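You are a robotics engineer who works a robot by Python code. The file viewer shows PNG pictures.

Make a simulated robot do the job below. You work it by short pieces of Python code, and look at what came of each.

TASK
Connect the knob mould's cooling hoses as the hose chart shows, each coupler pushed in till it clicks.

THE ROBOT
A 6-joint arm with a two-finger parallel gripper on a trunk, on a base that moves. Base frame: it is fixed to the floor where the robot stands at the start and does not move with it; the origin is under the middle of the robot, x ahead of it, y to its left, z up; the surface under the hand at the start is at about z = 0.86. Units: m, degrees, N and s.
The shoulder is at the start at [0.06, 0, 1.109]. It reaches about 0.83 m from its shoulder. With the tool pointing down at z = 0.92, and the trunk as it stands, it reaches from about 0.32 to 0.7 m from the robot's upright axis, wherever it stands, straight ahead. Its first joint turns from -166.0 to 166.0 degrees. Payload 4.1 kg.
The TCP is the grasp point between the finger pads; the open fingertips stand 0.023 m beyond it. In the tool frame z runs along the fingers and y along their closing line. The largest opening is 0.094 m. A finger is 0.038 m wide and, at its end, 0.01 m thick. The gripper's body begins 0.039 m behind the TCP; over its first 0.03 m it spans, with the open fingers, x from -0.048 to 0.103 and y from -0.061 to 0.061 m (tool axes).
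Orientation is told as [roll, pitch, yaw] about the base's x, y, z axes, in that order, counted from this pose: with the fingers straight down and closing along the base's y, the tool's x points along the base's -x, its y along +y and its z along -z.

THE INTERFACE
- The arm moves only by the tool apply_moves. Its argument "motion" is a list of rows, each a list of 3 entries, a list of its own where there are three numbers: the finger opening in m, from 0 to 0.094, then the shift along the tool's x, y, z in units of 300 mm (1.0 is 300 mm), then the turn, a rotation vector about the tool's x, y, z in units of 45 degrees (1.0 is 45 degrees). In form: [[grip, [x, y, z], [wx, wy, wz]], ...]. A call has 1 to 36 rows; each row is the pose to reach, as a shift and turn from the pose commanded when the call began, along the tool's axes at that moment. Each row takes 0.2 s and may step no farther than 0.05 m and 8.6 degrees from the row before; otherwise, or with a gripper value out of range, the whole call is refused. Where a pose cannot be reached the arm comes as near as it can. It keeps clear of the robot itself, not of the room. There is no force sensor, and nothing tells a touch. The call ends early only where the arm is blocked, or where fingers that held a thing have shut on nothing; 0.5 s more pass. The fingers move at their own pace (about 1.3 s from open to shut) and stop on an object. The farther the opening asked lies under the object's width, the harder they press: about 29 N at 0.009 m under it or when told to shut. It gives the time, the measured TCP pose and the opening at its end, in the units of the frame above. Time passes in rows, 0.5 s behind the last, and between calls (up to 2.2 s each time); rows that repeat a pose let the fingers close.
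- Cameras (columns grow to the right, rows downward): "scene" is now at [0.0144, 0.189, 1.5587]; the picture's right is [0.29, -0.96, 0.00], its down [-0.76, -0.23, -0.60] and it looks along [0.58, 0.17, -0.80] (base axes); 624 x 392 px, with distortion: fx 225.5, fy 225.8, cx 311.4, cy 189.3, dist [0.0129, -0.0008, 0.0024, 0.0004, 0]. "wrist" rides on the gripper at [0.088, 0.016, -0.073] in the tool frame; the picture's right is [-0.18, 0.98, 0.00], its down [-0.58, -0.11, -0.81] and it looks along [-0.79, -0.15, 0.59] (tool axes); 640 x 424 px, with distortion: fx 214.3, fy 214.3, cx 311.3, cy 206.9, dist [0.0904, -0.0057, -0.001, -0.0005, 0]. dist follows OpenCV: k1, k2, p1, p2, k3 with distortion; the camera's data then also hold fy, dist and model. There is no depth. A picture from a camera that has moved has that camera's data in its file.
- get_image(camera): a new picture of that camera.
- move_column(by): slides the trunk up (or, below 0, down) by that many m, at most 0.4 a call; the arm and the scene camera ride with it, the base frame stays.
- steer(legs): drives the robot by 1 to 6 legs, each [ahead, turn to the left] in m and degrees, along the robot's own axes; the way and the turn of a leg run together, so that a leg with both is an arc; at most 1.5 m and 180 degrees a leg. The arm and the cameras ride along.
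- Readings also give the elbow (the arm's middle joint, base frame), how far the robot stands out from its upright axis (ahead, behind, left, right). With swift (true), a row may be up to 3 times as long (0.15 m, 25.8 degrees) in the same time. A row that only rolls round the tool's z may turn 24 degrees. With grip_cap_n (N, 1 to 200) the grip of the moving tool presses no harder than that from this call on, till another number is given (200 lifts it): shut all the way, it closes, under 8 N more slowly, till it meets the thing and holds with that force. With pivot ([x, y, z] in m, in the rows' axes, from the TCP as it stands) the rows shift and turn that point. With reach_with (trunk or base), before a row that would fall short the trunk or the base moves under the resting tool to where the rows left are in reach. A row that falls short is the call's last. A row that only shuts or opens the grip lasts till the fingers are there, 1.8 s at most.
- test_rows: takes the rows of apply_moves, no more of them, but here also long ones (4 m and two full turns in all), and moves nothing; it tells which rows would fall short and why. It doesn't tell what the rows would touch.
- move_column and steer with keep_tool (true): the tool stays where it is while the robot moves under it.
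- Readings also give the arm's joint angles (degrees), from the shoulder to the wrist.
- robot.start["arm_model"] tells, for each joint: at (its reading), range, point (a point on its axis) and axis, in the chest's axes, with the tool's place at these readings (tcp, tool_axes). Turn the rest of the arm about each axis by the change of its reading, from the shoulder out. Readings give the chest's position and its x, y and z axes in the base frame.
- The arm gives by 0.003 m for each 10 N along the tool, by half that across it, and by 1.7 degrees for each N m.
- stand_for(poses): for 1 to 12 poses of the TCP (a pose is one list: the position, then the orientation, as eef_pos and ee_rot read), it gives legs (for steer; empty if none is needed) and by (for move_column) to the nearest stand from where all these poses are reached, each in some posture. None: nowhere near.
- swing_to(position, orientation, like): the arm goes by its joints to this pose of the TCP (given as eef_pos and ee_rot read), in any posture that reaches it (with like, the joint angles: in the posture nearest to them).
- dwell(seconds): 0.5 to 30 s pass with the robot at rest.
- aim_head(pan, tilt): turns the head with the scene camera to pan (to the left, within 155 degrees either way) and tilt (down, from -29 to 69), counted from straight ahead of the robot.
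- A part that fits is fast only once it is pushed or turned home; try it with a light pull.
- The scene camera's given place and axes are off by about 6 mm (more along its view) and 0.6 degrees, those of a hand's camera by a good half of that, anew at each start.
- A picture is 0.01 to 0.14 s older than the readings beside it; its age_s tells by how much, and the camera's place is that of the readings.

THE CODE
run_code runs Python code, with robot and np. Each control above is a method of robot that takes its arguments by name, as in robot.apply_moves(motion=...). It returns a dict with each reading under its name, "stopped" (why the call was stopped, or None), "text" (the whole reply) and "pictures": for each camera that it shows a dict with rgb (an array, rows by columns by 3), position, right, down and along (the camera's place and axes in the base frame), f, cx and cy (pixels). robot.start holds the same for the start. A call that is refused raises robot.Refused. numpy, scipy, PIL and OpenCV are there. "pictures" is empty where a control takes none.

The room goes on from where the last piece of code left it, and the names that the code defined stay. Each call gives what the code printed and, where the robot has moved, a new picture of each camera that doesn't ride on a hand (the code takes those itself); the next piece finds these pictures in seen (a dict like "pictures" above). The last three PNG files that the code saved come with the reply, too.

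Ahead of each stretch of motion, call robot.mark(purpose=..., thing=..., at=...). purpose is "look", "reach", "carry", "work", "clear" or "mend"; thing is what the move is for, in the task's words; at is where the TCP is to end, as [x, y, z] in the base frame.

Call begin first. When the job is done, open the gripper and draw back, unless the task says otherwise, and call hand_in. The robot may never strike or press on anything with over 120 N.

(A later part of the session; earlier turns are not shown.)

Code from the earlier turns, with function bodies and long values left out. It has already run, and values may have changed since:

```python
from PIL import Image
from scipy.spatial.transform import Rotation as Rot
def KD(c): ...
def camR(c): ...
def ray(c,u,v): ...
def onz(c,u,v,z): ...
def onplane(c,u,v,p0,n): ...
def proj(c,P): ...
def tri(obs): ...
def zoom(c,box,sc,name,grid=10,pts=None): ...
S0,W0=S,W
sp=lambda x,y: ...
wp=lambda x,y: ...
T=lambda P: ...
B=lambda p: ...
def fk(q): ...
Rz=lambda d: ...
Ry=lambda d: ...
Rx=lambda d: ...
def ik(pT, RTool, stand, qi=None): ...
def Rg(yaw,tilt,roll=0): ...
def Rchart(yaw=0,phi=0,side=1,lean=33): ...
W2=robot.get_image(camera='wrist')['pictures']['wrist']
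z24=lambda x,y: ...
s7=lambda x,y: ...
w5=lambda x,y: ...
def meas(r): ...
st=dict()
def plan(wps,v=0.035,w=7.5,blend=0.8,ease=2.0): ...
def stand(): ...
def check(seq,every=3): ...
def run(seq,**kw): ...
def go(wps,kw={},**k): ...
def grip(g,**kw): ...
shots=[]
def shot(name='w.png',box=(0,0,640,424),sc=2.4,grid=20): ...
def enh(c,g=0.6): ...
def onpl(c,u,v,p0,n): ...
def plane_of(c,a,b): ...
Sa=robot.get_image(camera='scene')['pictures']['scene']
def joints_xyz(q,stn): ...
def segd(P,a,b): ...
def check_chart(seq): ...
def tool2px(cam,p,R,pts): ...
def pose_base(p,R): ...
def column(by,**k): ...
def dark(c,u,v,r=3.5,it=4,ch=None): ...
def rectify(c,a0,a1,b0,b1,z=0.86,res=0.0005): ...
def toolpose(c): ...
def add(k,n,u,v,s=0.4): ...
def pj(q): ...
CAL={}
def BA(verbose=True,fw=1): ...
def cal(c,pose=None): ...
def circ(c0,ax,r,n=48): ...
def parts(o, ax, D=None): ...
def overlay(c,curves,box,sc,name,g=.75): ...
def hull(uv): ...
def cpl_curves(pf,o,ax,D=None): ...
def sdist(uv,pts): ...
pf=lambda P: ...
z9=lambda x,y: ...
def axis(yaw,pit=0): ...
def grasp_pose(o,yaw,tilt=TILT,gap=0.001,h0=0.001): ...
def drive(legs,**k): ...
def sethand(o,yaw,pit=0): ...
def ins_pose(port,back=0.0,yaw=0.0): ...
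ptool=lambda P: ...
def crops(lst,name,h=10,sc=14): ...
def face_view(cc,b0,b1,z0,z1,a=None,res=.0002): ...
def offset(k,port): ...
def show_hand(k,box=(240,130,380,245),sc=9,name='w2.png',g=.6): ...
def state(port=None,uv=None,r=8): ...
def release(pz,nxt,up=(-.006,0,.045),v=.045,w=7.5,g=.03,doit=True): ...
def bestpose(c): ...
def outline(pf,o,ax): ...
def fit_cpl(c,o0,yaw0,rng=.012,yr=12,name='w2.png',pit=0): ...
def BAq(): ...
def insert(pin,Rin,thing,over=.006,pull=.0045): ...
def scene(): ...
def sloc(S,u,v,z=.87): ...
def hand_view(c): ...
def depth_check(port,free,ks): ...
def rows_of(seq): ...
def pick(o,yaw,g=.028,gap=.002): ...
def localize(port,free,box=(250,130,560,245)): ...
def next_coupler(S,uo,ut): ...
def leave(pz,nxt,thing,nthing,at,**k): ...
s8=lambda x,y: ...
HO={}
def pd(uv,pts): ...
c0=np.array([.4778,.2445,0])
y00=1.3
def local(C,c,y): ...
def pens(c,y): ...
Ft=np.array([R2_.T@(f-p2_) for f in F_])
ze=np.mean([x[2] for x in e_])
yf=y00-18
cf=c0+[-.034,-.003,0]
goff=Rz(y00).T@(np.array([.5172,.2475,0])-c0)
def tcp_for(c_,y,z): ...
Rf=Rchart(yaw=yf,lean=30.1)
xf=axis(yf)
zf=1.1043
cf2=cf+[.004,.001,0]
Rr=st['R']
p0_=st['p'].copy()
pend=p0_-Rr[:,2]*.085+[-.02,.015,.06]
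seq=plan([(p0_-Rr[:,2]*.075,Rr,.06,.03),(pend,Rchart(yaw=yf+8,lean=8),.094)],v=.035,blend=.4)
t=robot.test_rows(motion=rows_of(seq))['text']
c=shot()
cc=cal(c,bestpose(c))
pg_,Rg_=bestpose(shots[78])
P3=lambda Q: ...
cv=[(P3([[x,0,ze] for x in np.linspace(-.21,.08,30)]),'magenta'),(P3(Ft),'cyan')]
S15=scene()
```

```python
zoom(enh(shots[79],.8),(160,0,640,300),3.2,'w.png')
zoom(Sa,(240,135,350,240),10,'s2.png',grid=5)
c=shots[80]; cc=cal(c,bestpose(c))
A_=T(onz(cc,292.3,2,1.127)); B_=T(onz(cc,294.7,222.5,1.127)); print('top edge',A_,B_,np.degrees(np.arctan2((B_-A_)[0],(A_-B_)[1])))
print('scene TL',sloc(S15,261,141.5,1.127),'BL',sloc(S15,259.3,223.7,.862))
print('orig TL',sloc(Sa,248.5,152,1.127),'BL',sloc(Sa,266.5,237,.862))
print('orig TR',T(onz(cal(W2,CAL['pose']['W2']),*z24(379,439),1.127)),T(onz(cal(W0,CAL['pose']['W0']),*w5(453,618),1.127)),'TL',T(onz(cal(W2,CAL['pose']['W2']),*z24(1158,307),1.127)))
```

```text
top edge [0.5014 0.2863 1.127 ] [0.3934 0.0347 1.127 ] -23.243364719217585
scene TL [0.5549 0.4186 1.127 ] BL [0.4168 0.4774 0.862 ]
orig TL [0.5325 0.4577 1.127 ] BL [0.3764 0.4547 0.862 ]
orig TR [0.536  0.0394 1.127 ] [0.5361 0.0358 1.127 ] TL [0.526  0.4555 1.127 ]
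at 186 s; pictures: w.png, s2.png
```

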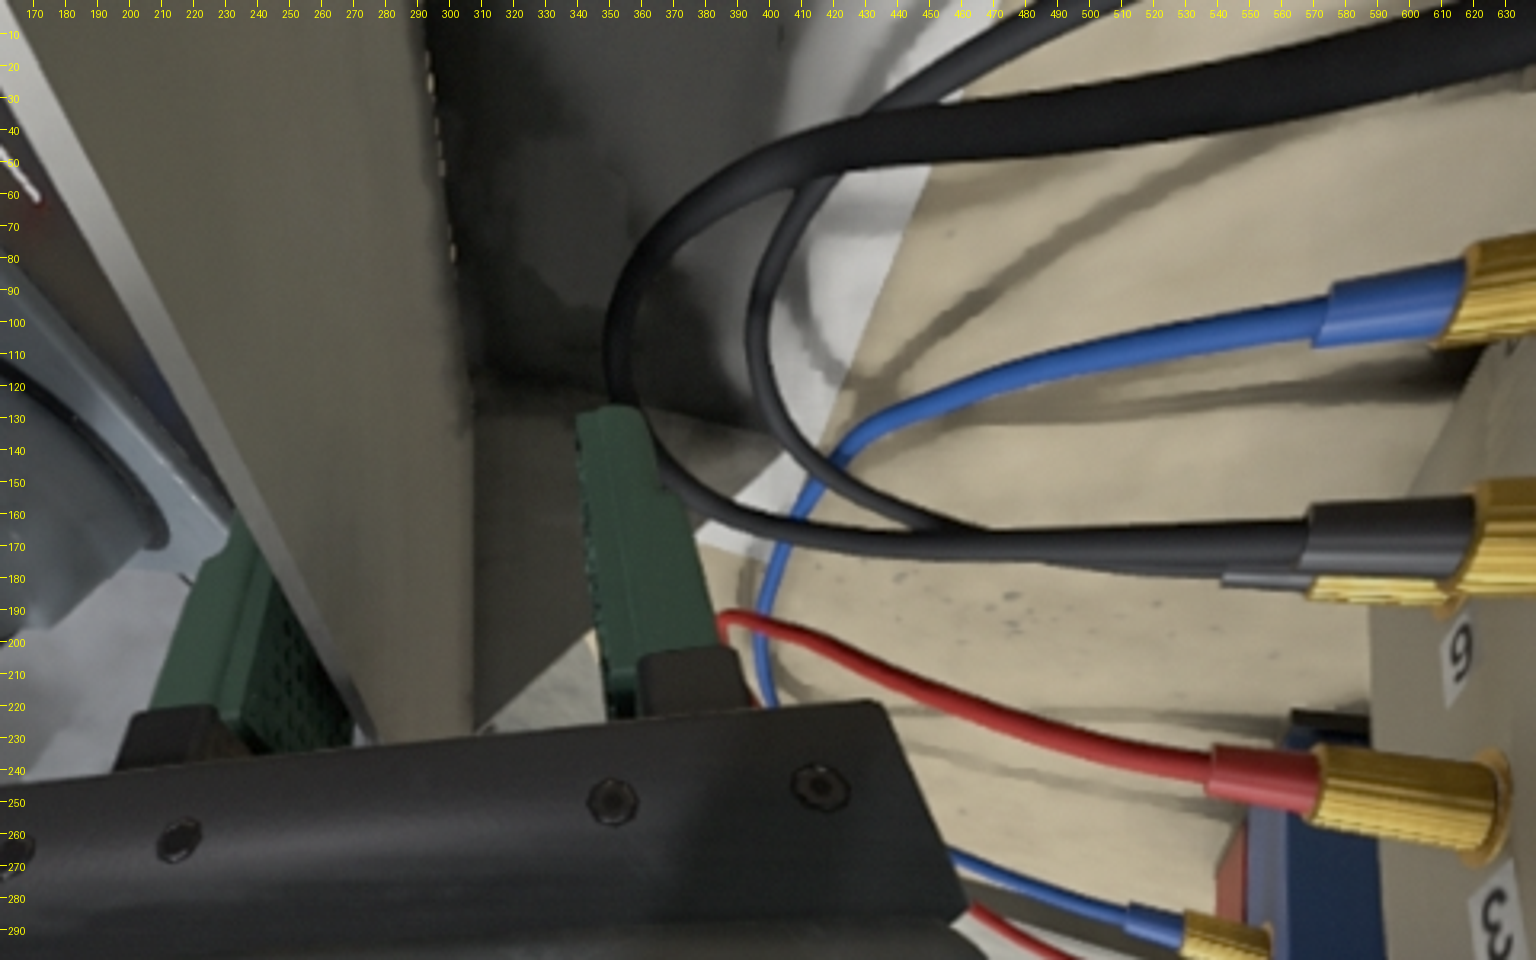

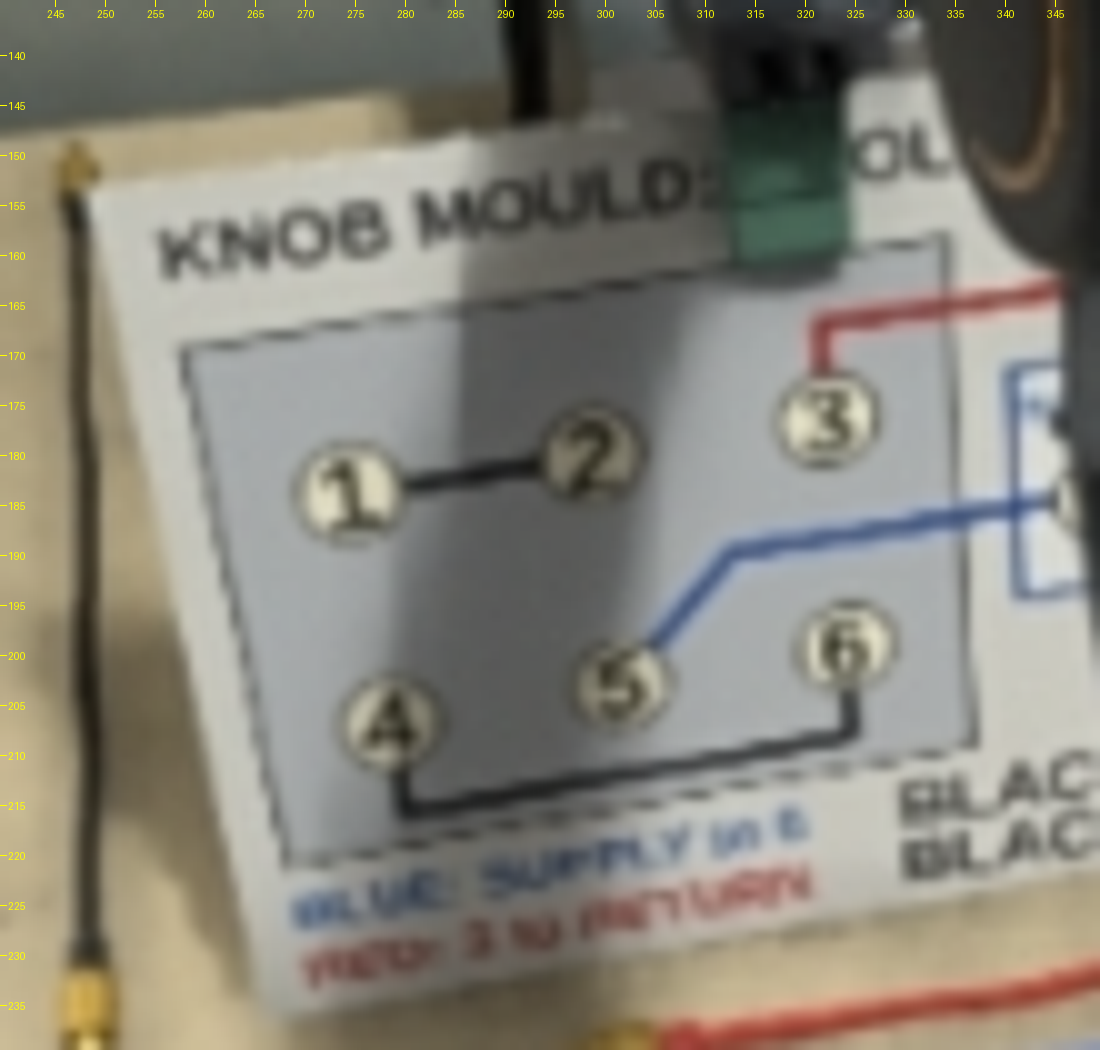

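```python
import inspect
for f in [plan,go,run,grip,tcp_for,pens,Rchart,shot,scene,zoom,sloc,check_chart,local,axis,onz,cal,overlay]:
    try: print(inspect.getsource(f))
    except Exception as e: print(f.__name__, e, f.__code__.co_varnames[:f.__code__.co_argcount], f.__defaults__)
S16=scene()
c=shot('w81.png')
print(st['p'],st['g'])
```

```text
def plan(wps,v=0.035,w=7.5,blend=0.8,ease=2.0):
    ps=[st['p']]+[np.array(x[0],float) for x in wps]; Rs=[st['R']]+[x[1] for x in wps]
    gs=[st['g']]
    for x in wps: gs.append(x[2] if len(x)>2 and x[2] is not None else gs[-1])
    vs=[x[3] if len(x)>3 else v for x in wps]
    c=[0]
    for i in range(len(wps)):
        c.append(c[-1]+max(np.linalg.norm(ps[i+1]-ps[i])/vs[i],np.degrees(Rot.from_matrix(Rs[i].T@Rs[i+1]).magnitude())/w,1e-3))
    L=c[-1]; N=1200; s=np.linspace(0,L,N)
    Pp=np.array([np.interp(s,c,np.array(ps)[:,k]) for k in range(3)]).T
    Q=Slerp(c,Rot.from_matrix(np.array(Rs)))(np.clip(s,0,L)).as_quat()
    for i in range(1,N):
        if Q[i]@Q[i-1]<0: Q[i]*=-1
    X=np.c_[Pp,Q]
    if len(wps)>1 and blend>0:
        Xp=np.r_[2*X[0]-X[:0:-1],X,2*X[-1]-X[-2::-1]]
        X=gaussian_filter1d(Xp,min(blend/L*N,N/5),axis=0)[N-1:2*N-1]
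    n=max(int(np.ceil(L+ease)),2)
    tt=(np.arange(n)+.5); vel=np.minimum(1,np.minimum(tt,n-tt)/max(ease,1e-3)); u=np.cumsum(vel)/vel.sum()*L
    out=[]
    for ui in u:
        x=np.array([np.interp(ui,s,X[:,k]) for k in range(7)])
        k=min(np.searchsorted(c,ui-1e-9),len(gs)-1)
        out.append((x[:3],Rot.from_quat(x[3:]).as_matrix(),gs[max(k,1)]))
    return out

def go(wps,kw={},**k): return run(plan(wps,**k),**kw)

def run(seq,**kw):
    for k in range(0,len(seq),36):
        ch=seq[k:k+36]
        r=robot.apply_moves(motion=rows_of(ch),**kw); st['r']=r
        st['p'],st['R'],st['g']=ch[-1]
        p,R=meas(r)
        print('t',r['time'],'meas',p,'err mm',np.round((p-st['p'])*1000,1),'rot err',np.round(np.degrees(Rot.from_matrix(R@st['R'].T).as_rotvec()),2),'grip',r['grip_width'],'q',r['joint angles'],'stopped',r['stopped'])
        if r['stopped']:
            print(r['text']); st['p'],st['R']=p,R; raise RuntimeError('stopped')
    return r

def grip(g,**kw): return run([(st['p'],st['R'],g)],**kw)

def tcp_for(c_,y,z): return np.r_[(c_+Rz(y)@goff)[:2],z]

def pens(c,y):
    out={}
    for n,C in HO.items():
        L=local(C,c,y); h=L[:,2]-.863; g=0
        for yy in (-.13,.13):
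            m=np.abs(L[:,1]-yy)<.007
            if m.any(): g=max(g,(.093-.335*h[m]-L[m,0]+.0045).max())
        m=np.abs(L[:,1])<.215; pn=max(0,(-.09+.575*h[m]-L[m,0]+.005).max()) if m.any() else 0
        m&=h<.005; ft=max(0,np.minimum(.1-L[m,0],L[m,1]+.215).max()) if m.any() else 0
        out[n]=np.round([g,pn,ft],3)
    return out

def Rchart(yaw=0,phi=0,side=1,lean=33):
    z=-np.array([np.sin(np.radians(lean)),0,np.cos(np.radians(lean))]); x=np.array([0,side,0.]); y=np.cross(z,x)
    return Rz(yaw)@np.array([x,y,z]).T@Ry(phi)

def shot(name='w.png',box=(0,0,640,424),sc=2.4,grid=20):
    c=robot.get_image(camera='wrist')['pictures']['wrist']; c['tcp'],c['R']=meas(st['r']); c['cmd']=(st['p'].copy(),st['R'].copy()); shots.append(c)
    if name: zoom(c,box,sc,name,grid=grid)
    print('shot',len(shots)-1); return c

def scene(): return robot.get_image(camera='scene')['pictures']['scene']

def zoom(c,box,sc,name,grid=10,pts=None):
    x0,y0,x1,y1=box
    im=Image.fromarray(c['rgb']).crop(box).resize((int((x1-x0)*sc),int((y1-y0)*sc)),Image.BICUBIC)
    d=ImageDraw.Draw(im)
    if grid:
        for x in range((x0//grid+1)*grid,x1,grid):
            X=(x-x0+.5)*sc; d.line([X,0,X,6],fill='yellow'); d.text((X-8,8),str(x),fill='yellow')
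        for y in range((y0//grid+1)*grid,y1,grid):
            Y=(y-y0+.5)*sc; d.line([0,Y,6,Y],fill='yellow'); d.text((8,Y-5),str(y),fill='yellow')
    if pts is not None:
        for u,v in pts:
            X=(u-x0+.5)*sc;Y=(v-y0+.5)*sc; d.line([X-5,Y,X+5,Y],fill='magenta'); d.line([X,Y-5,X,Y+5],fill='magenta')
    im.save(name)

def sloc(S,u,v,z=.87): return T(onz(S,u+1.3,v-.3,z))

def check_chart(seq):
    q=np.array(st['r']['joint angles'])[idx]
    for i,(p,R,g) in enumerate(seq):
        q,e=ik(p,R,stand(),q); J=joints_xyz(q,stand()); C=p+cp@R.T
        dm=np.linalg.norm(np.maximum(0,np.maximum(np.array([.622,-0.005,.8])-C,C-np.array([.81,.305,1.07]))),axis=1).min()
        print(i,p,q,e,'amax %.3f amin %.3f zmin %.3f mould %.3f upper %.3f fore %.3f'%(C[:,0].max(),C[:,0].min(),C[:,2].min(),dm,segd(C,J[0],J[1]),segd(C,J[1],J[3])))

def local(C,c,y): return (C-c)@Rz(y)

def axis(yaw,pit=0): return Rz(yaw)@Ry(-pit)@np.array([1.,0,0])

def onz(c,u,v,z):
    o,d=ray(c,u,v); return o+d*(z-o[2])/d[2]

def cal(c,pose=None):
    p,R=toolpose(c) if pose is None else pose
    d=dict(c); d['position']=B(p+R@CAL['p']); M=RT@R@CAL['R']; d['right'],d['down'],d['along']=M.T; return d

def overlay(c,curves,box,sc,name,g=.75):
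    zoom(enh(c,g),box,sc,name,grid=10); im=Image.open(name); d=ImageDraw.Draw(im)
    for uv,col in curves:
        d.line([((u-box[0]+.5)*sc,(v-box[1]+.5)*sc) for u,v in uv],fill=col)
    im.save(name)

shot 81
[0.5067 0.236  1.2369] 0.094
at 186 s; pictures: w81.png
```

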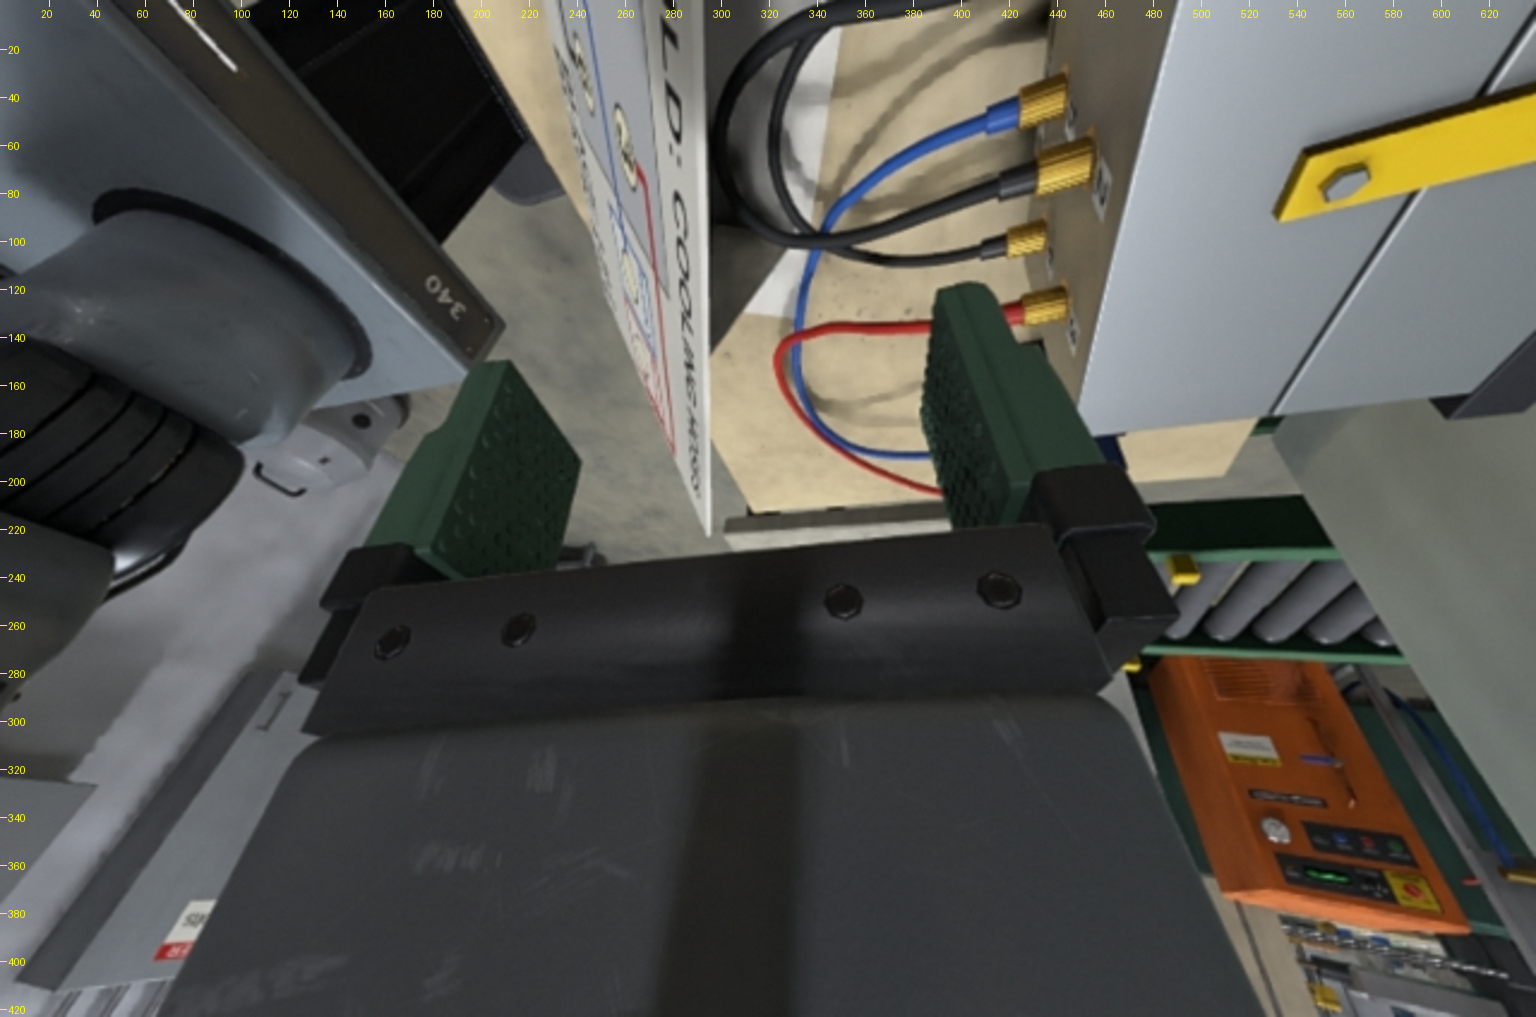

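```python
zoom(S16,(0,0,624,392),2.4,'s16.png',grid=20)
zoom(enh(shots[-1],.75),(270,0,470,230),5,'w81z.png')
for n,C in HO.items():
    print(n,len(C)); print(np.round(C[::max(1,len(C)//16)],3))
print(goff,c0,y00,Ft.shape if hasattr(Ft,'shape') else Ft)
print(CAL['X'])
```

```text
blue 300
[[ 0.589  0.154  0.925]
 [ 0.558  0.152  0.919]
 [ 0.526  0.147  0.905]
 [ 0.494  0.138  0.889]
 [ 0.463  0.123  0.876]
 [ 0.436  0.104  0.867]
 [ 0.414  0.08   0.863]
 [ 0.4    0.051  0.862]
 [ 0.396  0.019  0.865]
 [ 0.399 -0.013  0.871]
 [ 0.409 -0.041  0.879]
 [ 0.423 -0.062  0.89 ]
 [ 0.442 -0.077  0.902]
 [ 0.466 -0.088  0.916]
 [ 0.494 -0.097  0.932]
 [ 0.526 -0.104  0.947]
 [ 0.563 -0.108  0.958]]
red 300
[[ 0.589  0.074  1.   ]
 [ 0.555  0.074  0.999]
 [ 0.528  0.073  0.989]
 [ 0.502  0.068  0.973]
 [ 0.475  0.059  0.953]
 [ 0.448  0.044  0.931]
 [ 0.424  0.022  0.91 ]
 [ 0.408 -0.01   0.894]
 [ 0.403 -0.048  0.884]
 [ 0.407 -0.086  0.882]
 [ 0.422 -0.12   0.889]
 [ 0.445 -0.143  0.904]
 [ 0.474 -0.157  0.923]
 [ 0.504 -0.167  0.942]
 [ 0.531 -0.174  0.955]
 [ 0.556 -0.179  0.962]
 [ 0.576 -0.182  0.962]]
k46 300
[[0.59  0.234 0.925]
 [0.574 0.235 0.925]
 [0.552 0.235 0.923]
 [0.528 0.234 0.919]
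 [0.508 0.227 0.912]
 [0.491 0.215 0.903]
 [0.477 0.2   0.896]
 [0.467 0.183 0.892]
 [0.459 0.164 0.892]
 [0.456 0.146 0.895]
 [0.459 0.128 0.898]
 [0.467 0.113 0.901]
 [0.481 0.099 0.904]
 [0.498 0.088 0.908]
 [0.519 0.081 0.914]
 [0.542 0.076 0.92 ]
 [0.569 0.074 0.925]]
k12 300
[[0.59  0.234 1.   ]
 [0.569 0.236 0.994]
 [0.548 0.239 0.982]
 [0.526 0.241 0.97 ]
 [0.502 0.239 0.963]
 [0.479 0.233 0.962]
 [0.459 0.224 0.964]
 [0.446 0.21  0.967]
 [0.441 0.194 0.969]
 [0.443 0.178 0.971]
 [0.451 0.163 0.975]
 [0.463 0.153 0.981]
 [0.479 0.147 0.987]
 [0.498 0.145 0.993]
 [0.518 0.147 0.997]
 [0.54  0.15  0.999]
 [0.568 0.153 1.   ]]
[0.0395 0.0021 0.    ] [0.4778 0.2445 0.    ] 1.3 (3, 3)
{'p1': array([0.6277, 0.234 , 1.0001]), 'p2': array([0.6272, 0.154 , 1.0001]), 'p3': array([0.6267, 0.0741, 1.0001]), 'p4': array([0.6276, 0.2339, 0.9251]), 'p5': array([0.6272, 0.154 , 0.9251]), 'p6': array([0.6267, 0.0741, 0.9251]), 'ret': array([ 0.625 , -0.1824,  0.9603]), 's1': array([ 0.5339, -0.0086,  0.8605]), 's10': array([0.4325, 0.0078, 0.8605]), 's11': array([0.4523, 0.0085, 0.8605]), 's12': array([0.4231, 0.0045, 0.8605]), 's2': array([ 0.5351, -0.0287,  0.8605]), 's3': array([ 0.5263, -0.0177,  0.8605]), 's4': array([0.4899, 0.0021, 0.8605]), 's5': array([ 0.4876, -0.03  ,  0.8605]), 's6': array([ 0.5156, -0.0453,  0.8604]), 's7': array([ 0.5806, -0.0105,  0.8604]), 's8': array([0.5071, 0.0201, 0.8606]), 's9': array([0.4707, 0.0597, 0.8605]), 'sML': array([0.6297, 0.2944, 0.8605]), 'sMR': array([0.6281, 0.0147, 0.8605]), 'sMa': array([ 0.6269, -0.0713,  0.8605]), 'sMb': array([ 0.6263, -0.2203,  0.8604]), 'scr': array([0.6892, 0.1536, 1.0702]), 'strap': array([0.6776, 0.1658, 1.0672]), 'sup': array([ 0.6258, -0.109 ,  0.9603])}
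at 186 s; pictures: s16.png, w81z.png
```

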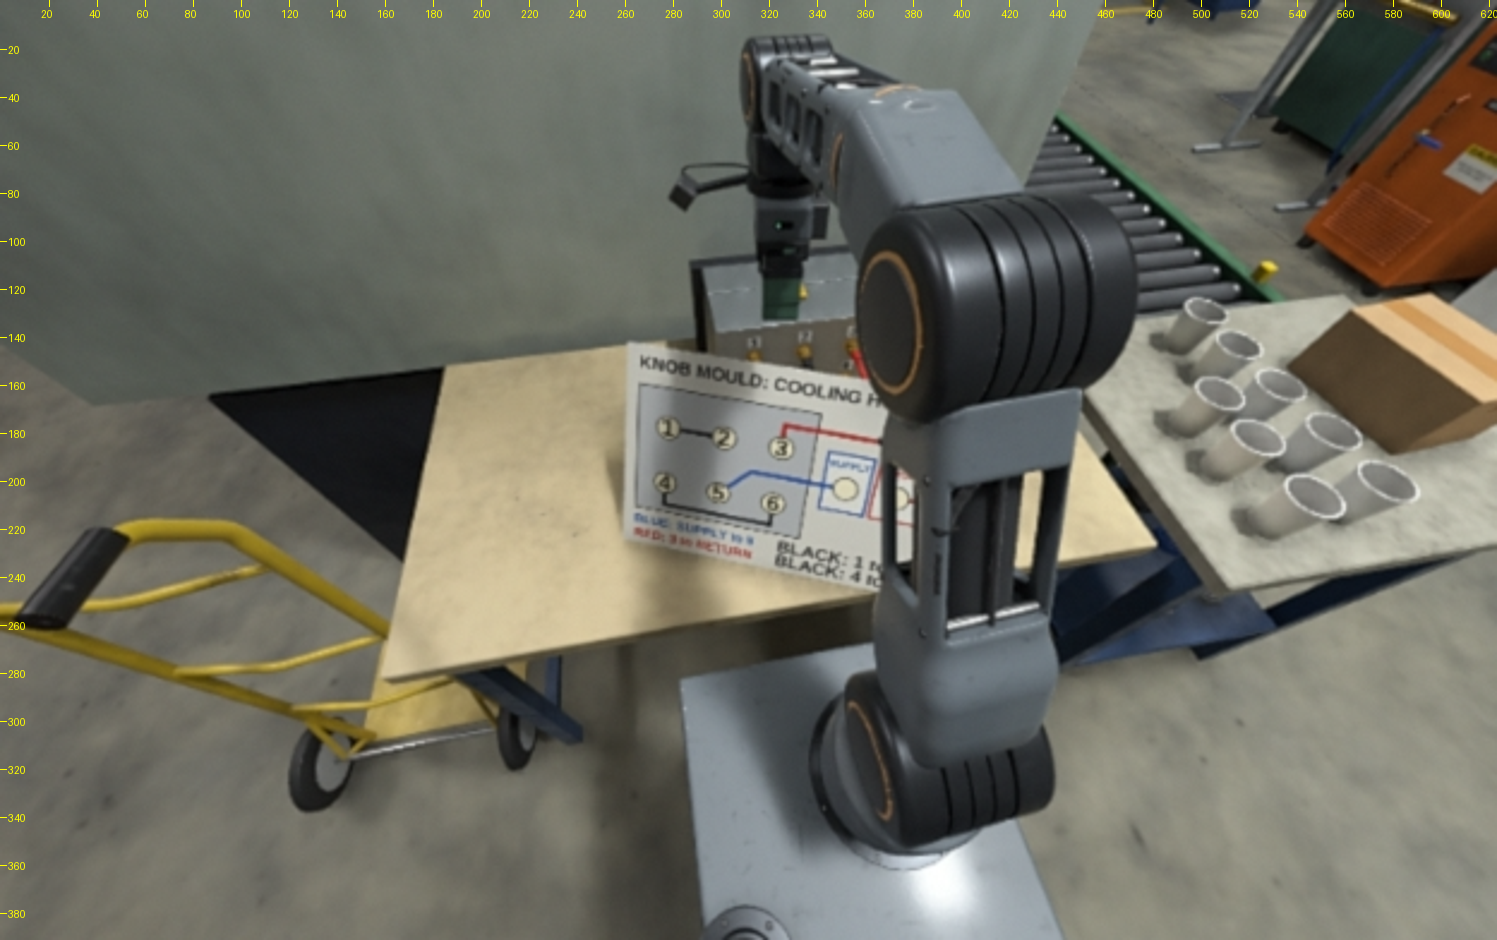

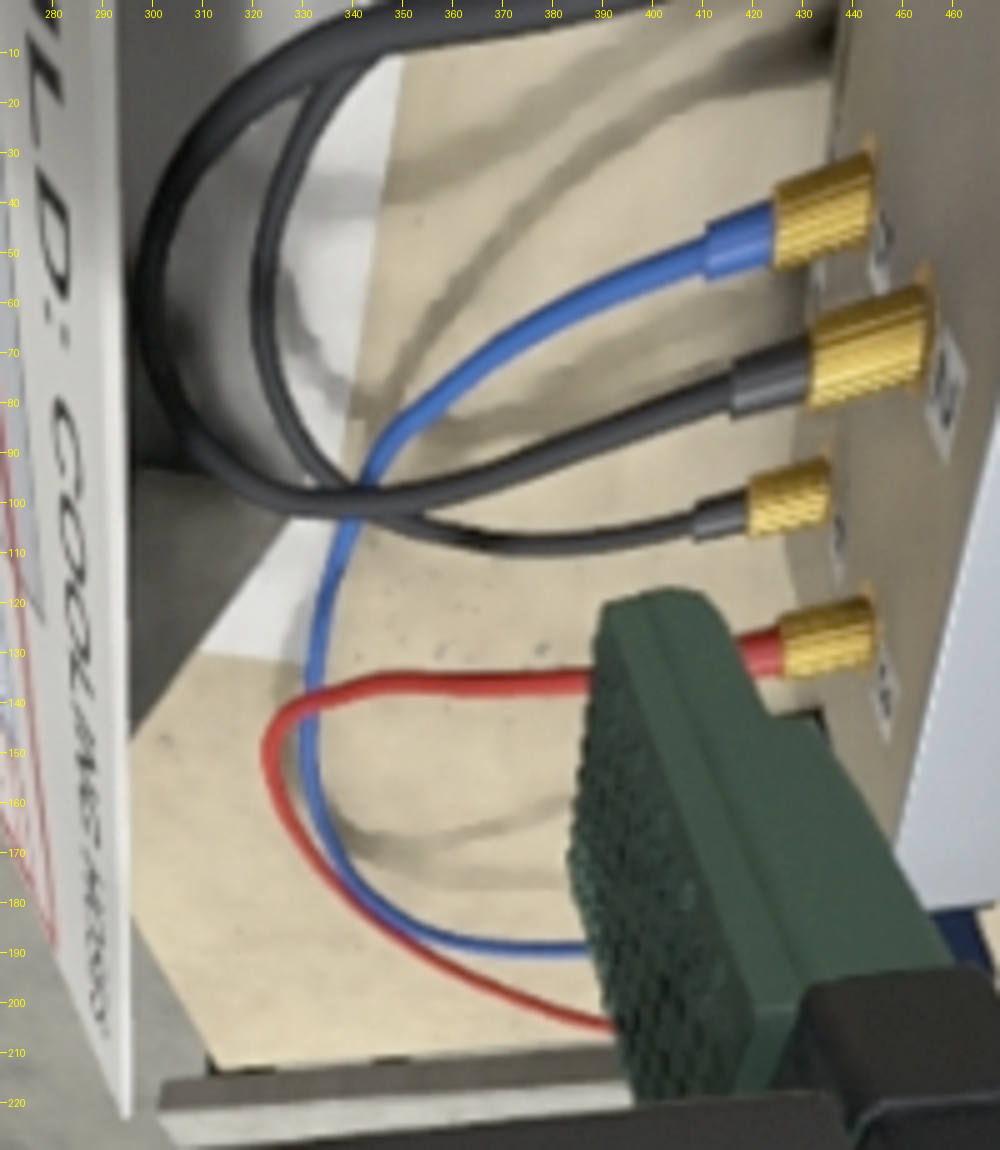

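```python
for i in range(74,82): print(i,shots[i]['tcp'],shots[i].get('age_s'))
ims=[Image.fromarray(enh(shots[i],.8)['rgb']).crop((180,0,520,260)).resize((748,572),Image.BICUBIC) for i in (77,78,79,80)]
M=Image.new('RGB',(1496,1144))
for k,im in enumerate(ims): M.paste(im,((k%2)*748,(k//2)*572))
M.save('cmp.png')
zoom(Sa,(0,0,624,392),2.4,'sa.png',grid=20)
```

```text
74 [0.6472 0.1998 1.3597] 0.028
75 [0.6774 0.197  1.3093] 0.039
76 [0.3724 0.3136 1.1127] 0.022
77 [0.4537 0.2403 1.1046] 0.032
78 [0.4853 0.2314 1.1029] 0.046
79 [0.4851 0.2336 1.1041] 0.043
80 [0.5064 0.2351 1.2373] 0.038
81 [0.5064 0.2351 1.2373] 0.038
at 186 s; pictures: cmp.png, sa.png
```

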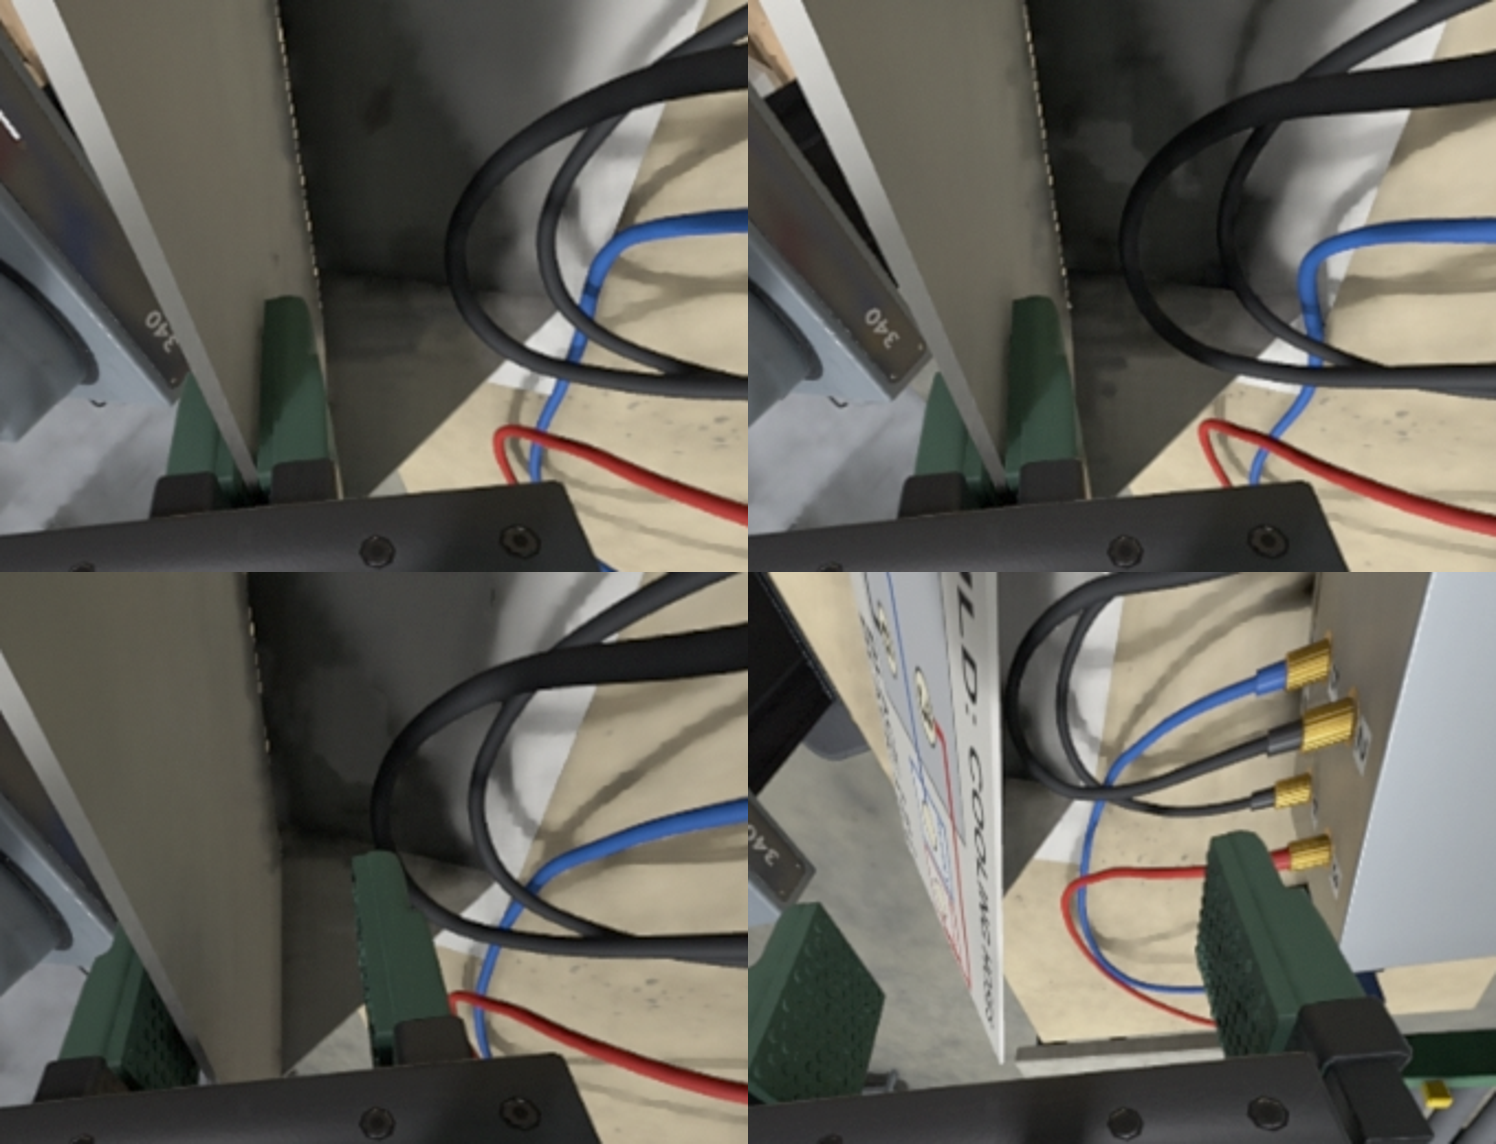

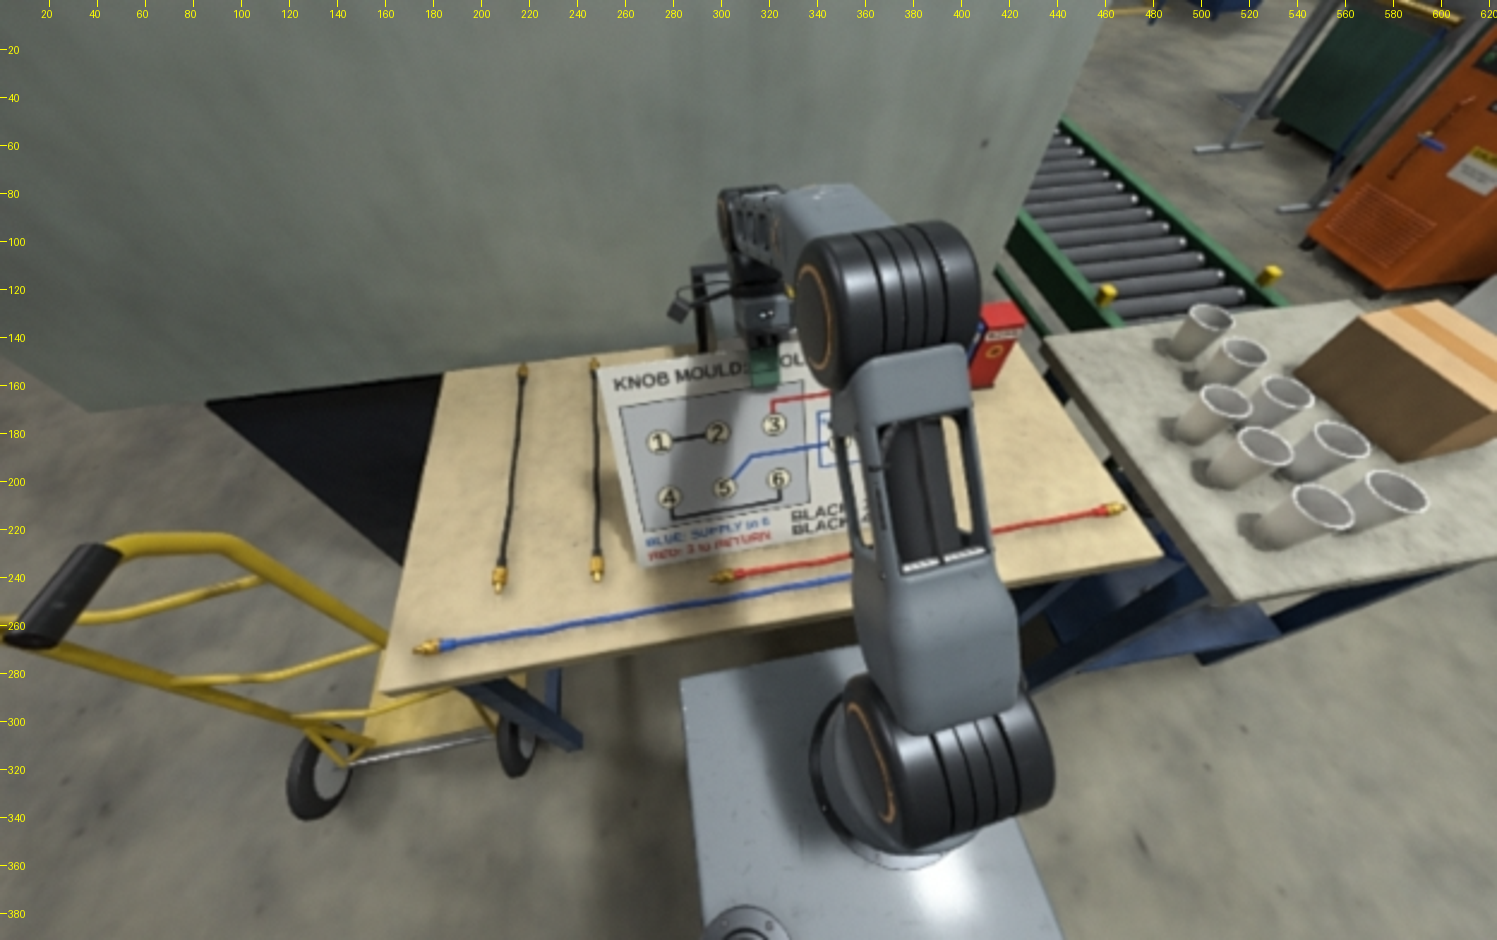

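```python
from scipy.optimize import minimize
for n,C in HO.items(): print(n,np.linalg.norm(np.diff(C,axis=0),axis=1).sum(),C[0],C[-1])
cc=cal(shots[81],bestpose(shots[81]))
for nm,(u,v),z in [('ferrule blue',(411,51.5),.925),('brass end',(424.5,46),.925),('foot corner',(329.5,132),.863),('foot edge',(350,12),.863),('foot edge',(340,80),.863),('foot right edge',(310,130),.863),('gusset?',(332,97),.863),('gusset base',(302,93.5),.863)]:
    p=T(onz(cc,u,v,z)); print(nm,p,local(p,np.array([.427,.249,0]),-23.2))
try:
    import jax; print('jax')
except Exception as e: print(e)
try:
    import numba; print('numba')
except Exception as e: print(e)
try:
    import matplotlib; print('mpl')
except Exception as e: print(e)
```

```text
blue 0.5549641652400346 [0.5892 0.154  0.9251] [ 0.5878 -0.109   0.9603]
red 0.5602174346581577 [0.5887 0.0741 1.0001] [ 0.587  -0.1824  0.9603]
k46 0.35972204058273943 [0.5896 0.2339 0.9251] [0.5887 0.0741 0.9251]
k12 0.3609037043843617 [0.5897 0.234  1.0001] [0.5892 0.154  1.0001]
ferrule blue [0.5904 0.1526 0.925 ] [ 0.1882 -0.0243  0.925 ]
brass end [0.607  0.1534 0.925 ] [ 0.2031 -0.017   0.925 ]
foot corner [0.4257 0.0149 0.863 ] [ 0.091  -0.2157  0.863 ]
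foot edge [0.5105 0.2058 0.863 ] [ 0.0938 -0.0068  0.863 ]
foot edge [0.4754 0.1192 0.863 ] [ 0.0956 -0.1002  0.863 ]
foot right edge [0.3815 0.0317 0.863 ] [ 0.0438 -0.2176  0.863 ]
gusset? [0.4526 0.0928 0.863 ] [ 0.0851 -0.1335  0.863 ]
gusset base [0.3945 0.1163 0.863 ] [ 0.0224 -0.1348  0.863 ]
No module named 'jax'
No module named 'numba'
No module named 'matplotlib'
at 186 s; pictures: none, as the robot has not moved
```

```python
def resamp(C,N):
    s=np.r_[0,np.cumsum(np.linalg.norm(np.diff(C,axis=0),axis=1))]; u=np.linspace(0,s[-1],N+1)
    return np.array([np.interp(u,s,C[:,k]) for k in range(3)]).T,s[-1]
def rod(name,Lg,c=None,y=0,mode='top',init=None,N=48,kc=3e6):
    # EI=1 ; weight per length = 1/Lg^3
    P0,L=resamp(HO[name],N); l=L/N; w=1/Lg**3
    t0=np.diff(P0 if init is None else init,axis=0)/l
    ta=np.array([-1.,0,0]); tb=-ta; R=Rz(y); info={}
    def f(x,kc):
        v=x.reshape(N,3); n=np.linalg.norm(v,axis=1)[:,None]; t=v/n
        P=P0[0]+l*np.r_[np.zeros((1,3)),np.cumsum(t,0)]
        tt=np.r_[[ta],t,[tb]]; d=np.diff(tt,axis=0); k=np.ones(N+1)/l; k[[0,-1]]*=2
        E=.5*(k*(d**2).sum(1)).sum(); m=k[:,None]*d; gt=m[:-1]-m[1:]
        G=np.zeros_like(P); E+=w*l*(P[:,2]-.86).sum(); G[:,2]+=w*l
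        e=P[-1]-P0[-1]; E+=.5*kc*e@e; G[-1]+=kc*e
        pz=np.maximum(0,.8635-P[:,2]); E+=.5*kc*.2*(pz**2).sum(); G[:,2]-=kc*.2*pz
        Fs=[]
        if c is not None:
            Q=(P-c)@R; h=Q[:,2]-.863
            for i in np.where((Q[:-1,1]+.133)*(Q[1:,1]+.133)<=0)[0]:
                dy=Q[i+1,1]-Q[i,1]; u=(-.133-Q[i,1])/dy; g0=.090-.335*h[i]-Q[i,0]+.0045; g1=.090-.335*h[i+1]-Q[i+1,0]+.0045
                g=g0+(g1-g0)*u
                if g>0:
                    E+=.5*kc*g*g; gl=np.array([-1,-(g1-g0)/dy,-.335]); gw=R@gl*kc*g
                    G[i]+=gw*(1-u); G[i+1]+=gw*u; Fs.append((Q[i]*(1-u)+Q[i+1]*u,gl*kc*g))
            pn=np.where(np.abs(Q[:,1])<.215,np.maximum(0,-.09+.575*h-Q[:,0]+.005),0)
            for i in np.where(pn>0)[0]:
                gl=np.array([-1,0,.575]); E+=.1*kc*pn[i]**2; G[i]+=R@gl*kc*.2*pn[i]; Fs.append((Q[i],gl*kc*.2*pn[i]))
            if mode=='edge':
                wy=np.clip((Q[:,1]+.225)/.02,0,1); wy[:9]=0
                pe=np.maximum(0,.0985-Q[:,0]-3*np.maximum(0,-.212-Q[:,1])**2/.02); pe[:9]=0
                for i in np.where(pe>0)[0]:
                    gl=np.array([-1,6*max(0,-.212-Q[i,1])/.02,0]); E+=.1*kc*pe[i]**2; G[i]+=R@gl*kc*.2*pe[i]; Fs.append((Q[i],gl*kc*.2*pe[i]))
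        gt=gt+l*np.cumsum(G[::-1],0)[::-1][1:]
        gv=(gt-t*(gt*t).sum(1)[:,None])/n; E+=50*((n-1)**2).sum(); gv+=100*(n-1)*t
        info['P']=P; info['F']=Fs
        return E,gv.ravel()
    x=t0.ravel()
    for k_ in (kc/100,kc/10,kc):
        r=minimize(f,x,args=(k_,),jac=True,method='L-BFGS-B',options=dict(maxiter=3000,maxfun=5000,ftol=1e-13,gtol=1e-6,maxcor=30)); x=r.x
    f(x,kc); return info['P'],info['F'],r.fun
import time
for Lg in (.11,.13,.15,.18):
    t_=time.time()
    for n in HO:
        P,F,E=rod(n,Lg,kc=1e6); P0,_=resamp(HO[n],48); i=P[:,0].argmin()
        print(Lg,n,'rms',np.sqrt(((P-P0)**2).sum(1).mean()).round(4),P[i],P0[P0[:,0].argmin()])
    print(time.time()-t_)
```

```text
0.11 blue rms 0.0067 [0.3989 0.0147 0.8635] [0.3959 0.0149 0.8659]
0.11 red rms 0.0183 [ 0.4163 -0.0517  0.8633] [ 0.4027 -0.0437  0.8848]
0.11 k46 rms 0.0139 [0.463  0.1544 0.8718] [0.4564 0.147  0.8946]
0.11 k12 rms 0.0205 [0.4537 0.1943 0.9361] [0.4405 0.1933 0.9691]
0.12001681327819824
0.13 blue rms 0.0055 [0.3979 0.0148 0.8641] [0.3959 0.0149 0.8659]
0.13 red rms 0.0155 [ 0.4152 -0.04    0.8648] [ 0.4027 -0.0437  0.8848]
0.13 k46 rms 0.0035 [0.4559 0.1544 0.8902] [0.4564 0.147  0.8946]
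0.13 k12 rms 0.0115 [0.4444 0.1943 0.9574] [0.4405 0.1933 0.9691]
0.10819625854492188
0.15 blue rms 0.0057 [0.3974 0.0149 0.8648] [0.3959 0.0149 0.8659]
0.15 red rms 0.0082 [ 0.4082 -0.0409  0.8743] [ 0.4027 -0.0437  0.8848]
0.15 k46 rms 0.0062 [0.4531 0.1544 0.9017] [0.4564 0.147  0.8946]
0.15 k12 rms 0.0118 [0.4406 0.1943 0.9712] [0.4405 0.1933 0.9691]
0.10619282722473145
0.18 blue rms 0.0108 [0.393  0.0158 0.875 ] [0.3959 0.0149 0.8659]
0.18 red rms 0.018 [ 0.3892 -0.0447  0.9094] [ 0.4027 -0.0437  0.8848]
0.18 k46 rms 0.0117 [0.4516 0.1544 0.9113] [0.4564 0.147  0.8946]
0.18 k12 rms 0.0158 [0.4385 0.1943 0.983 ] [0.4405 0.1933 0.9691]
0.10804271697998047
at 186 s; pictures: none, as the robot has not moved
```

```python
Lg=.14
from scipy.optimize import minimize as mn
corn=np.array([[sx*.095,sy*.21] for sx in(-1,1) for sy in(-1,1)])
def loadratio(Fs):
    if not Fs: return 0.
    F=sum(f[:2] for q,f in Fs); M=sum(q[0]*f[1]-q[1]*f[0] for q,f in Fs)
    best=0
    for cx in np.linspace(-.3,.3,25):
        for cy in np.linspace(-.6,.6,41):
            Mc=M-(cx*F[1]-cy*F[0]); best=max(best,abs(Mc)/np.linalg.norm(corn-[cx,cy],axis=1).mean())
    return best
def disp(c,y): return np.array([np.linalg.norm((c+Rz(y)@[x,0,0]-c0-Rz(y00)@[x,0,0])[:2]) for x in(-.097,-.02,0,.053)]).round(3)
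def ev(c,y,mode):
    c=np.r_[c,0]; out=[];allF=[]
    for n in HO:
        P,F,E=rod(n,Lg,c,y,mode if n=='blue' else 'top',kc=1e6); out.append(round(loadratio(F))); allF+=F
        if n=='blue': zc=[round(q[2],3) for q,f in F][:1]
    print(mode,c[:2],y,'disp',disp(c,y),'loads',out,'total',round(loadratio(allF)),zc)
ev((.4265,.2465),-23.2,'edge'); ev((.4265,.2465),-23.2,'top')
ev((.448,.2425),-16.7,'edge'); ev((.448,.2425),-16.7,'top')
for y in(-15,-20,-25):
    for d in [(-.042,0),(-.041,-.01),(-.037,-.02),(-.038,.01)]:
        for m in('edge','top'): ev(c0[:2]+d,y,m)
```

```text
edge [0.4265 0.2465] -23.2 disp [0.061 0.051 0.051 0.059] loads [293, 0, 0, 0] total 293 [np.float64(0.866)]
top [0.4265 0.2465] -23.2 disp [0.061 0.051 0.051 0.059] loads [129, 0, 0, 0] total 129 [np.float64(0.883)]
edge [0.448  0.2425] -16.7 disp [0.038 0.029 0.03  0.037] loads [380, 0, 0, 0] total 380 [np.float64(0.868)]
top [0.448  0.2425] -16.7 disp [0.038 0.029 0.03  0.037] loads [253, 0, 0, 0] total 253 [np.float64(0.898)]
edge [0.4358 0.2445] -15 disp [0.047 0.042 0.042 0.046] loads [353, 0, 0, 0] total 353 [np.float64(0.868)]
top [0.4358 0.2445] -15 disp [0.047 0.042 0.042 0.046] loads [205, 0, 0, 0] total 205 [np.float64(0.895)]
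edge [0.4368 0.2345] -15 disp [0.042 0.041 0.042 0.05 ] loads [391, 0, 0, 0] total 391 [np.float64(0.866)]
top [0.4368 0.2345] -15 disp [0.042 0.041 0.042 0.05 ] loads [242, 0, 0, 0] total 242 [np.float64(0.895)]
edge [0.4408 0.2245] -15 disp [0.035 0.039 0.042 0.052] loads [428, 0, 0, 0] total 428 [np.float64(0.884)]
top [0.4408 0.2245] -15 disp [0.035 0.039 0.042 0.052] loads [287, 0, 0, 0] total 287 [np.float64(0.894)]
edge [0.4398 0.2545] -15 disp [0.051 0.04  0.039 0.04 ] loads [357, 0, 123, 0] total 421 [np.float64(0.871)]
top [0.4398 0.2545] -15 disp [0.051 0.04  0.039 0.04 ] loads [184, 0, 123, 0] total 228 [np.float64(0.898)]
edge [0.4358 0.2445] -20 disp [0.051 0.041 0.042 0.049] loads [362, 0, 0, 0] total 362 [np.float64(0.866)]
top [0.4358 0.2445] -20 disp [0.051 0.041 0.042 0.049] loads [179, 0, 0, 0] total 179 [np.float64(0.89)]
edge [0.4368 0.2345] -20 disp [0.043 0.04  0.042 0.053] loads [338, 0, 0, 0] total 338 [np.float64(0.867)]
top [0.4368 0.2345] -20 disp [0.043 0.04  0.042 0.053] loads [214, 0, 0, 0] total 214 [np.float64(0.889)]
edge [0.4408 0.2245] -20 disp [0.035 0.038 0.042 0.056] loads [394, 0, 0, 0] total 394 [np.float64(0.882)]
top [0.4408 0.2245] -20 disp [0.035 0.038 0.042 0.056] loads [251, 0, 0, 0] total 251 [np.float64(0.889)]
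edge [0.4398 0.2545] -20 disp [0.056 0.041 0.039 0.042] loads [365, 0, 0, 0] total 365 [np.float64(0.867)]
top [0.4398 0.2545] -20 disp [0.056 0.041 0.039 0.042] loads [155, 0, 0, 0] total 155 [np.float64(0.892)]
edge [0.4358 0.2445] -25 disp [0.054 0.041 0.042 0.053] loads [299, 0, 0, 0] total 299 [np.float64(0.87)]
top [0.4358 0.2445] -25 disp [0.054 0.041 0.042 0.053] loads [153, 0, 0, 0] total 153 [np.float64(0.884)]
edge [0.4368 0.2345] -25 disp [0.046 0.039 0.042 0.057] loads [304, 0, 0, 0] total 304 [np.float64(0.871)]
top [0.4368 0.2345] -25 disp [0.046 0.039 0.042 0.057] loads [186, 0, 0, 0] total 186 [np.float64(0.884)]
edge [0.4408 0.2245] -25 disp [0.036 0.037 0.042 0.061] loads [341, 0, 0, 0] total 341 [np.float64(0.876)]
top [0.4408 0.2245] -25 disp [0.036 0.037 0.042 0.061] loads [224, 0, 0, 0] total 224 [np.float64(0.884)]
edge [0.4398 0.2545] -25 disp [0.061 0.041 0.039 0.045] loads [299, 0, 0, 0] total 299 [np.float64(0.868)]
top [0.4398 0.2545] -25 disp [0.061 0.041 0.039 0.045] loads [129, 0, 0, 0] total 129 [np.float64(0.887)]
at 186 s; pictures: none, as the robot has not moved
```

```python
for i,s in enumerate(shots[:14]): print(i,s['tcp'])
cN=np.array([.4265,.2475,0]); yN=-23.2
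Rn=Rchart(yN,lean=29.8); gN=tcp_for(cN,yN,1.104); print(gN)
seqA=plan([(gN-Rn[:,2]*.065,Rn,.04),(gN,Rn,.035,.022)])
print(len(seqA),robot.test_rows(motion=rows_of(seqA))['text'][:300])
Kl=np.array([.093,-.212,0])
def fromK(K,y): return np.r_[K,0]-Rz(y)@Kl
for K,y in [((.408,.05),-19),((.41,.11),-11),((.445,.147),-5),((.468,.13),-4),((.458,.07),-5),((.464,.01),-17)]:
    c_=fromK(K,y); print(K,y,c_,tcp_for(c_,y,1.105),{k:tuple(v) for k,v in pens(c_,y).items() if v.max()>0})
print(shots[78]['cmd'][0],Rot.from_matrix(shots[78]['cmd'][1]@Rchart(-16.7,lean=29.8).T).as_rotvec(degrees=True))
```

```text
0 [0.4303 0.2766 1.3189]
1 [0.5553 0.2491 1.1509]
2 [0.5184 0.2478 1.104 ]
3 [0.5235 0.2481 1.1129]
4 [0.6756 0.2    1.3321]
5 [0.674  0.1853 1.3103]
6 [0.6759 0.1846 1.3091]
7 [0.4209 0.1694 1.1708]
8 [0.421  0.1699 1.096 ]
9 [0.3266 0.1509 0.958 ]
10 [0.3105 0.1515 0.9573]
11 [0.3096 0.1508 0.8937]
12 [0.3114 0.1522 0.8873]
13 [ 0.5416 -0.1099  0.9762]
[0.4636 0.2339 1.104 ]
9 every row is in reach
(0.408, 0.05) -19 [0.3891 0.2807 0.    ] [0.4271 0.2699 1.105 ] {'blue': (np.float64(0.0), np.float64(0.0), np.float64(0.015))}
(0.41, 0.11) -11 [0.3592 0.3359 0.    ] [0.3983 0.3304 1.105 ] {}
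(0.445, 0.147) -5 [0.3708 0.3663 0.    ] [0.4103 0.365  1.105 ] {}
(0.468, 0.13) -4 [0.39  0.348 0.   ] [0.4295 0.3473 1.105 ] {}
(0.458, 0.07) -5 [0.3838 0.2893 0.    ] [0.4233 0.288  1.105 ] {'blue': (np.float64(0.0), np.float64(0.0), np.float64(0.034)), 'k46': (np.float64(0.003), np.float64(0.0), np.float64(0.0))}
(0.464, 0.01) -17 [0.437  0.2399 0.    ] [0.4754 0.2304 1.105 ] {'blue': (np.float64(0.062), np.float64(0.0), np.float64(0.07))}
[0.4862 0.2332 1.1031] [ 0.  0. -0.]
at 186 s; pictures: scene
```

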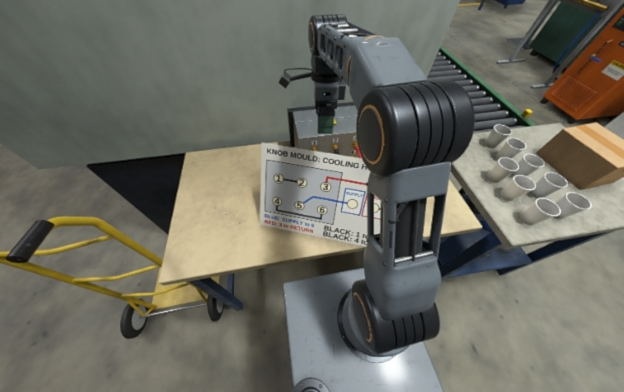

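```python
robot.mark(purpose='mend',thing='hose chart',at=[float(x) for x in B(gN)])
run(seqA)
c=shot(None)
ims=[Image.fromarray(enh(shots[i],.75)['rgb']).crop((160,0,460,240)).resize((750,600),Image.BICUBIC) for i in (2,-1,3,78)]
M=Image.new('RGB',(1500,1200))
for k,im in enumerate(ims): M.paste(im,((k%2)*750,(k//2)*600))
M.save('cmp.png')
```

```text
t 188.6 meas [0.4625 0.2329 1.1034] err mm [-1.1 -1.  -0.6] rot err [-0.32  0.03  0.  ] grip 0.0344 q [1.0, 30.7, 0.0, 91.6, 10.6, 85.6, 108.9] stopped None
shot 82
at 189 s; pictures: scene, cmp.png
```

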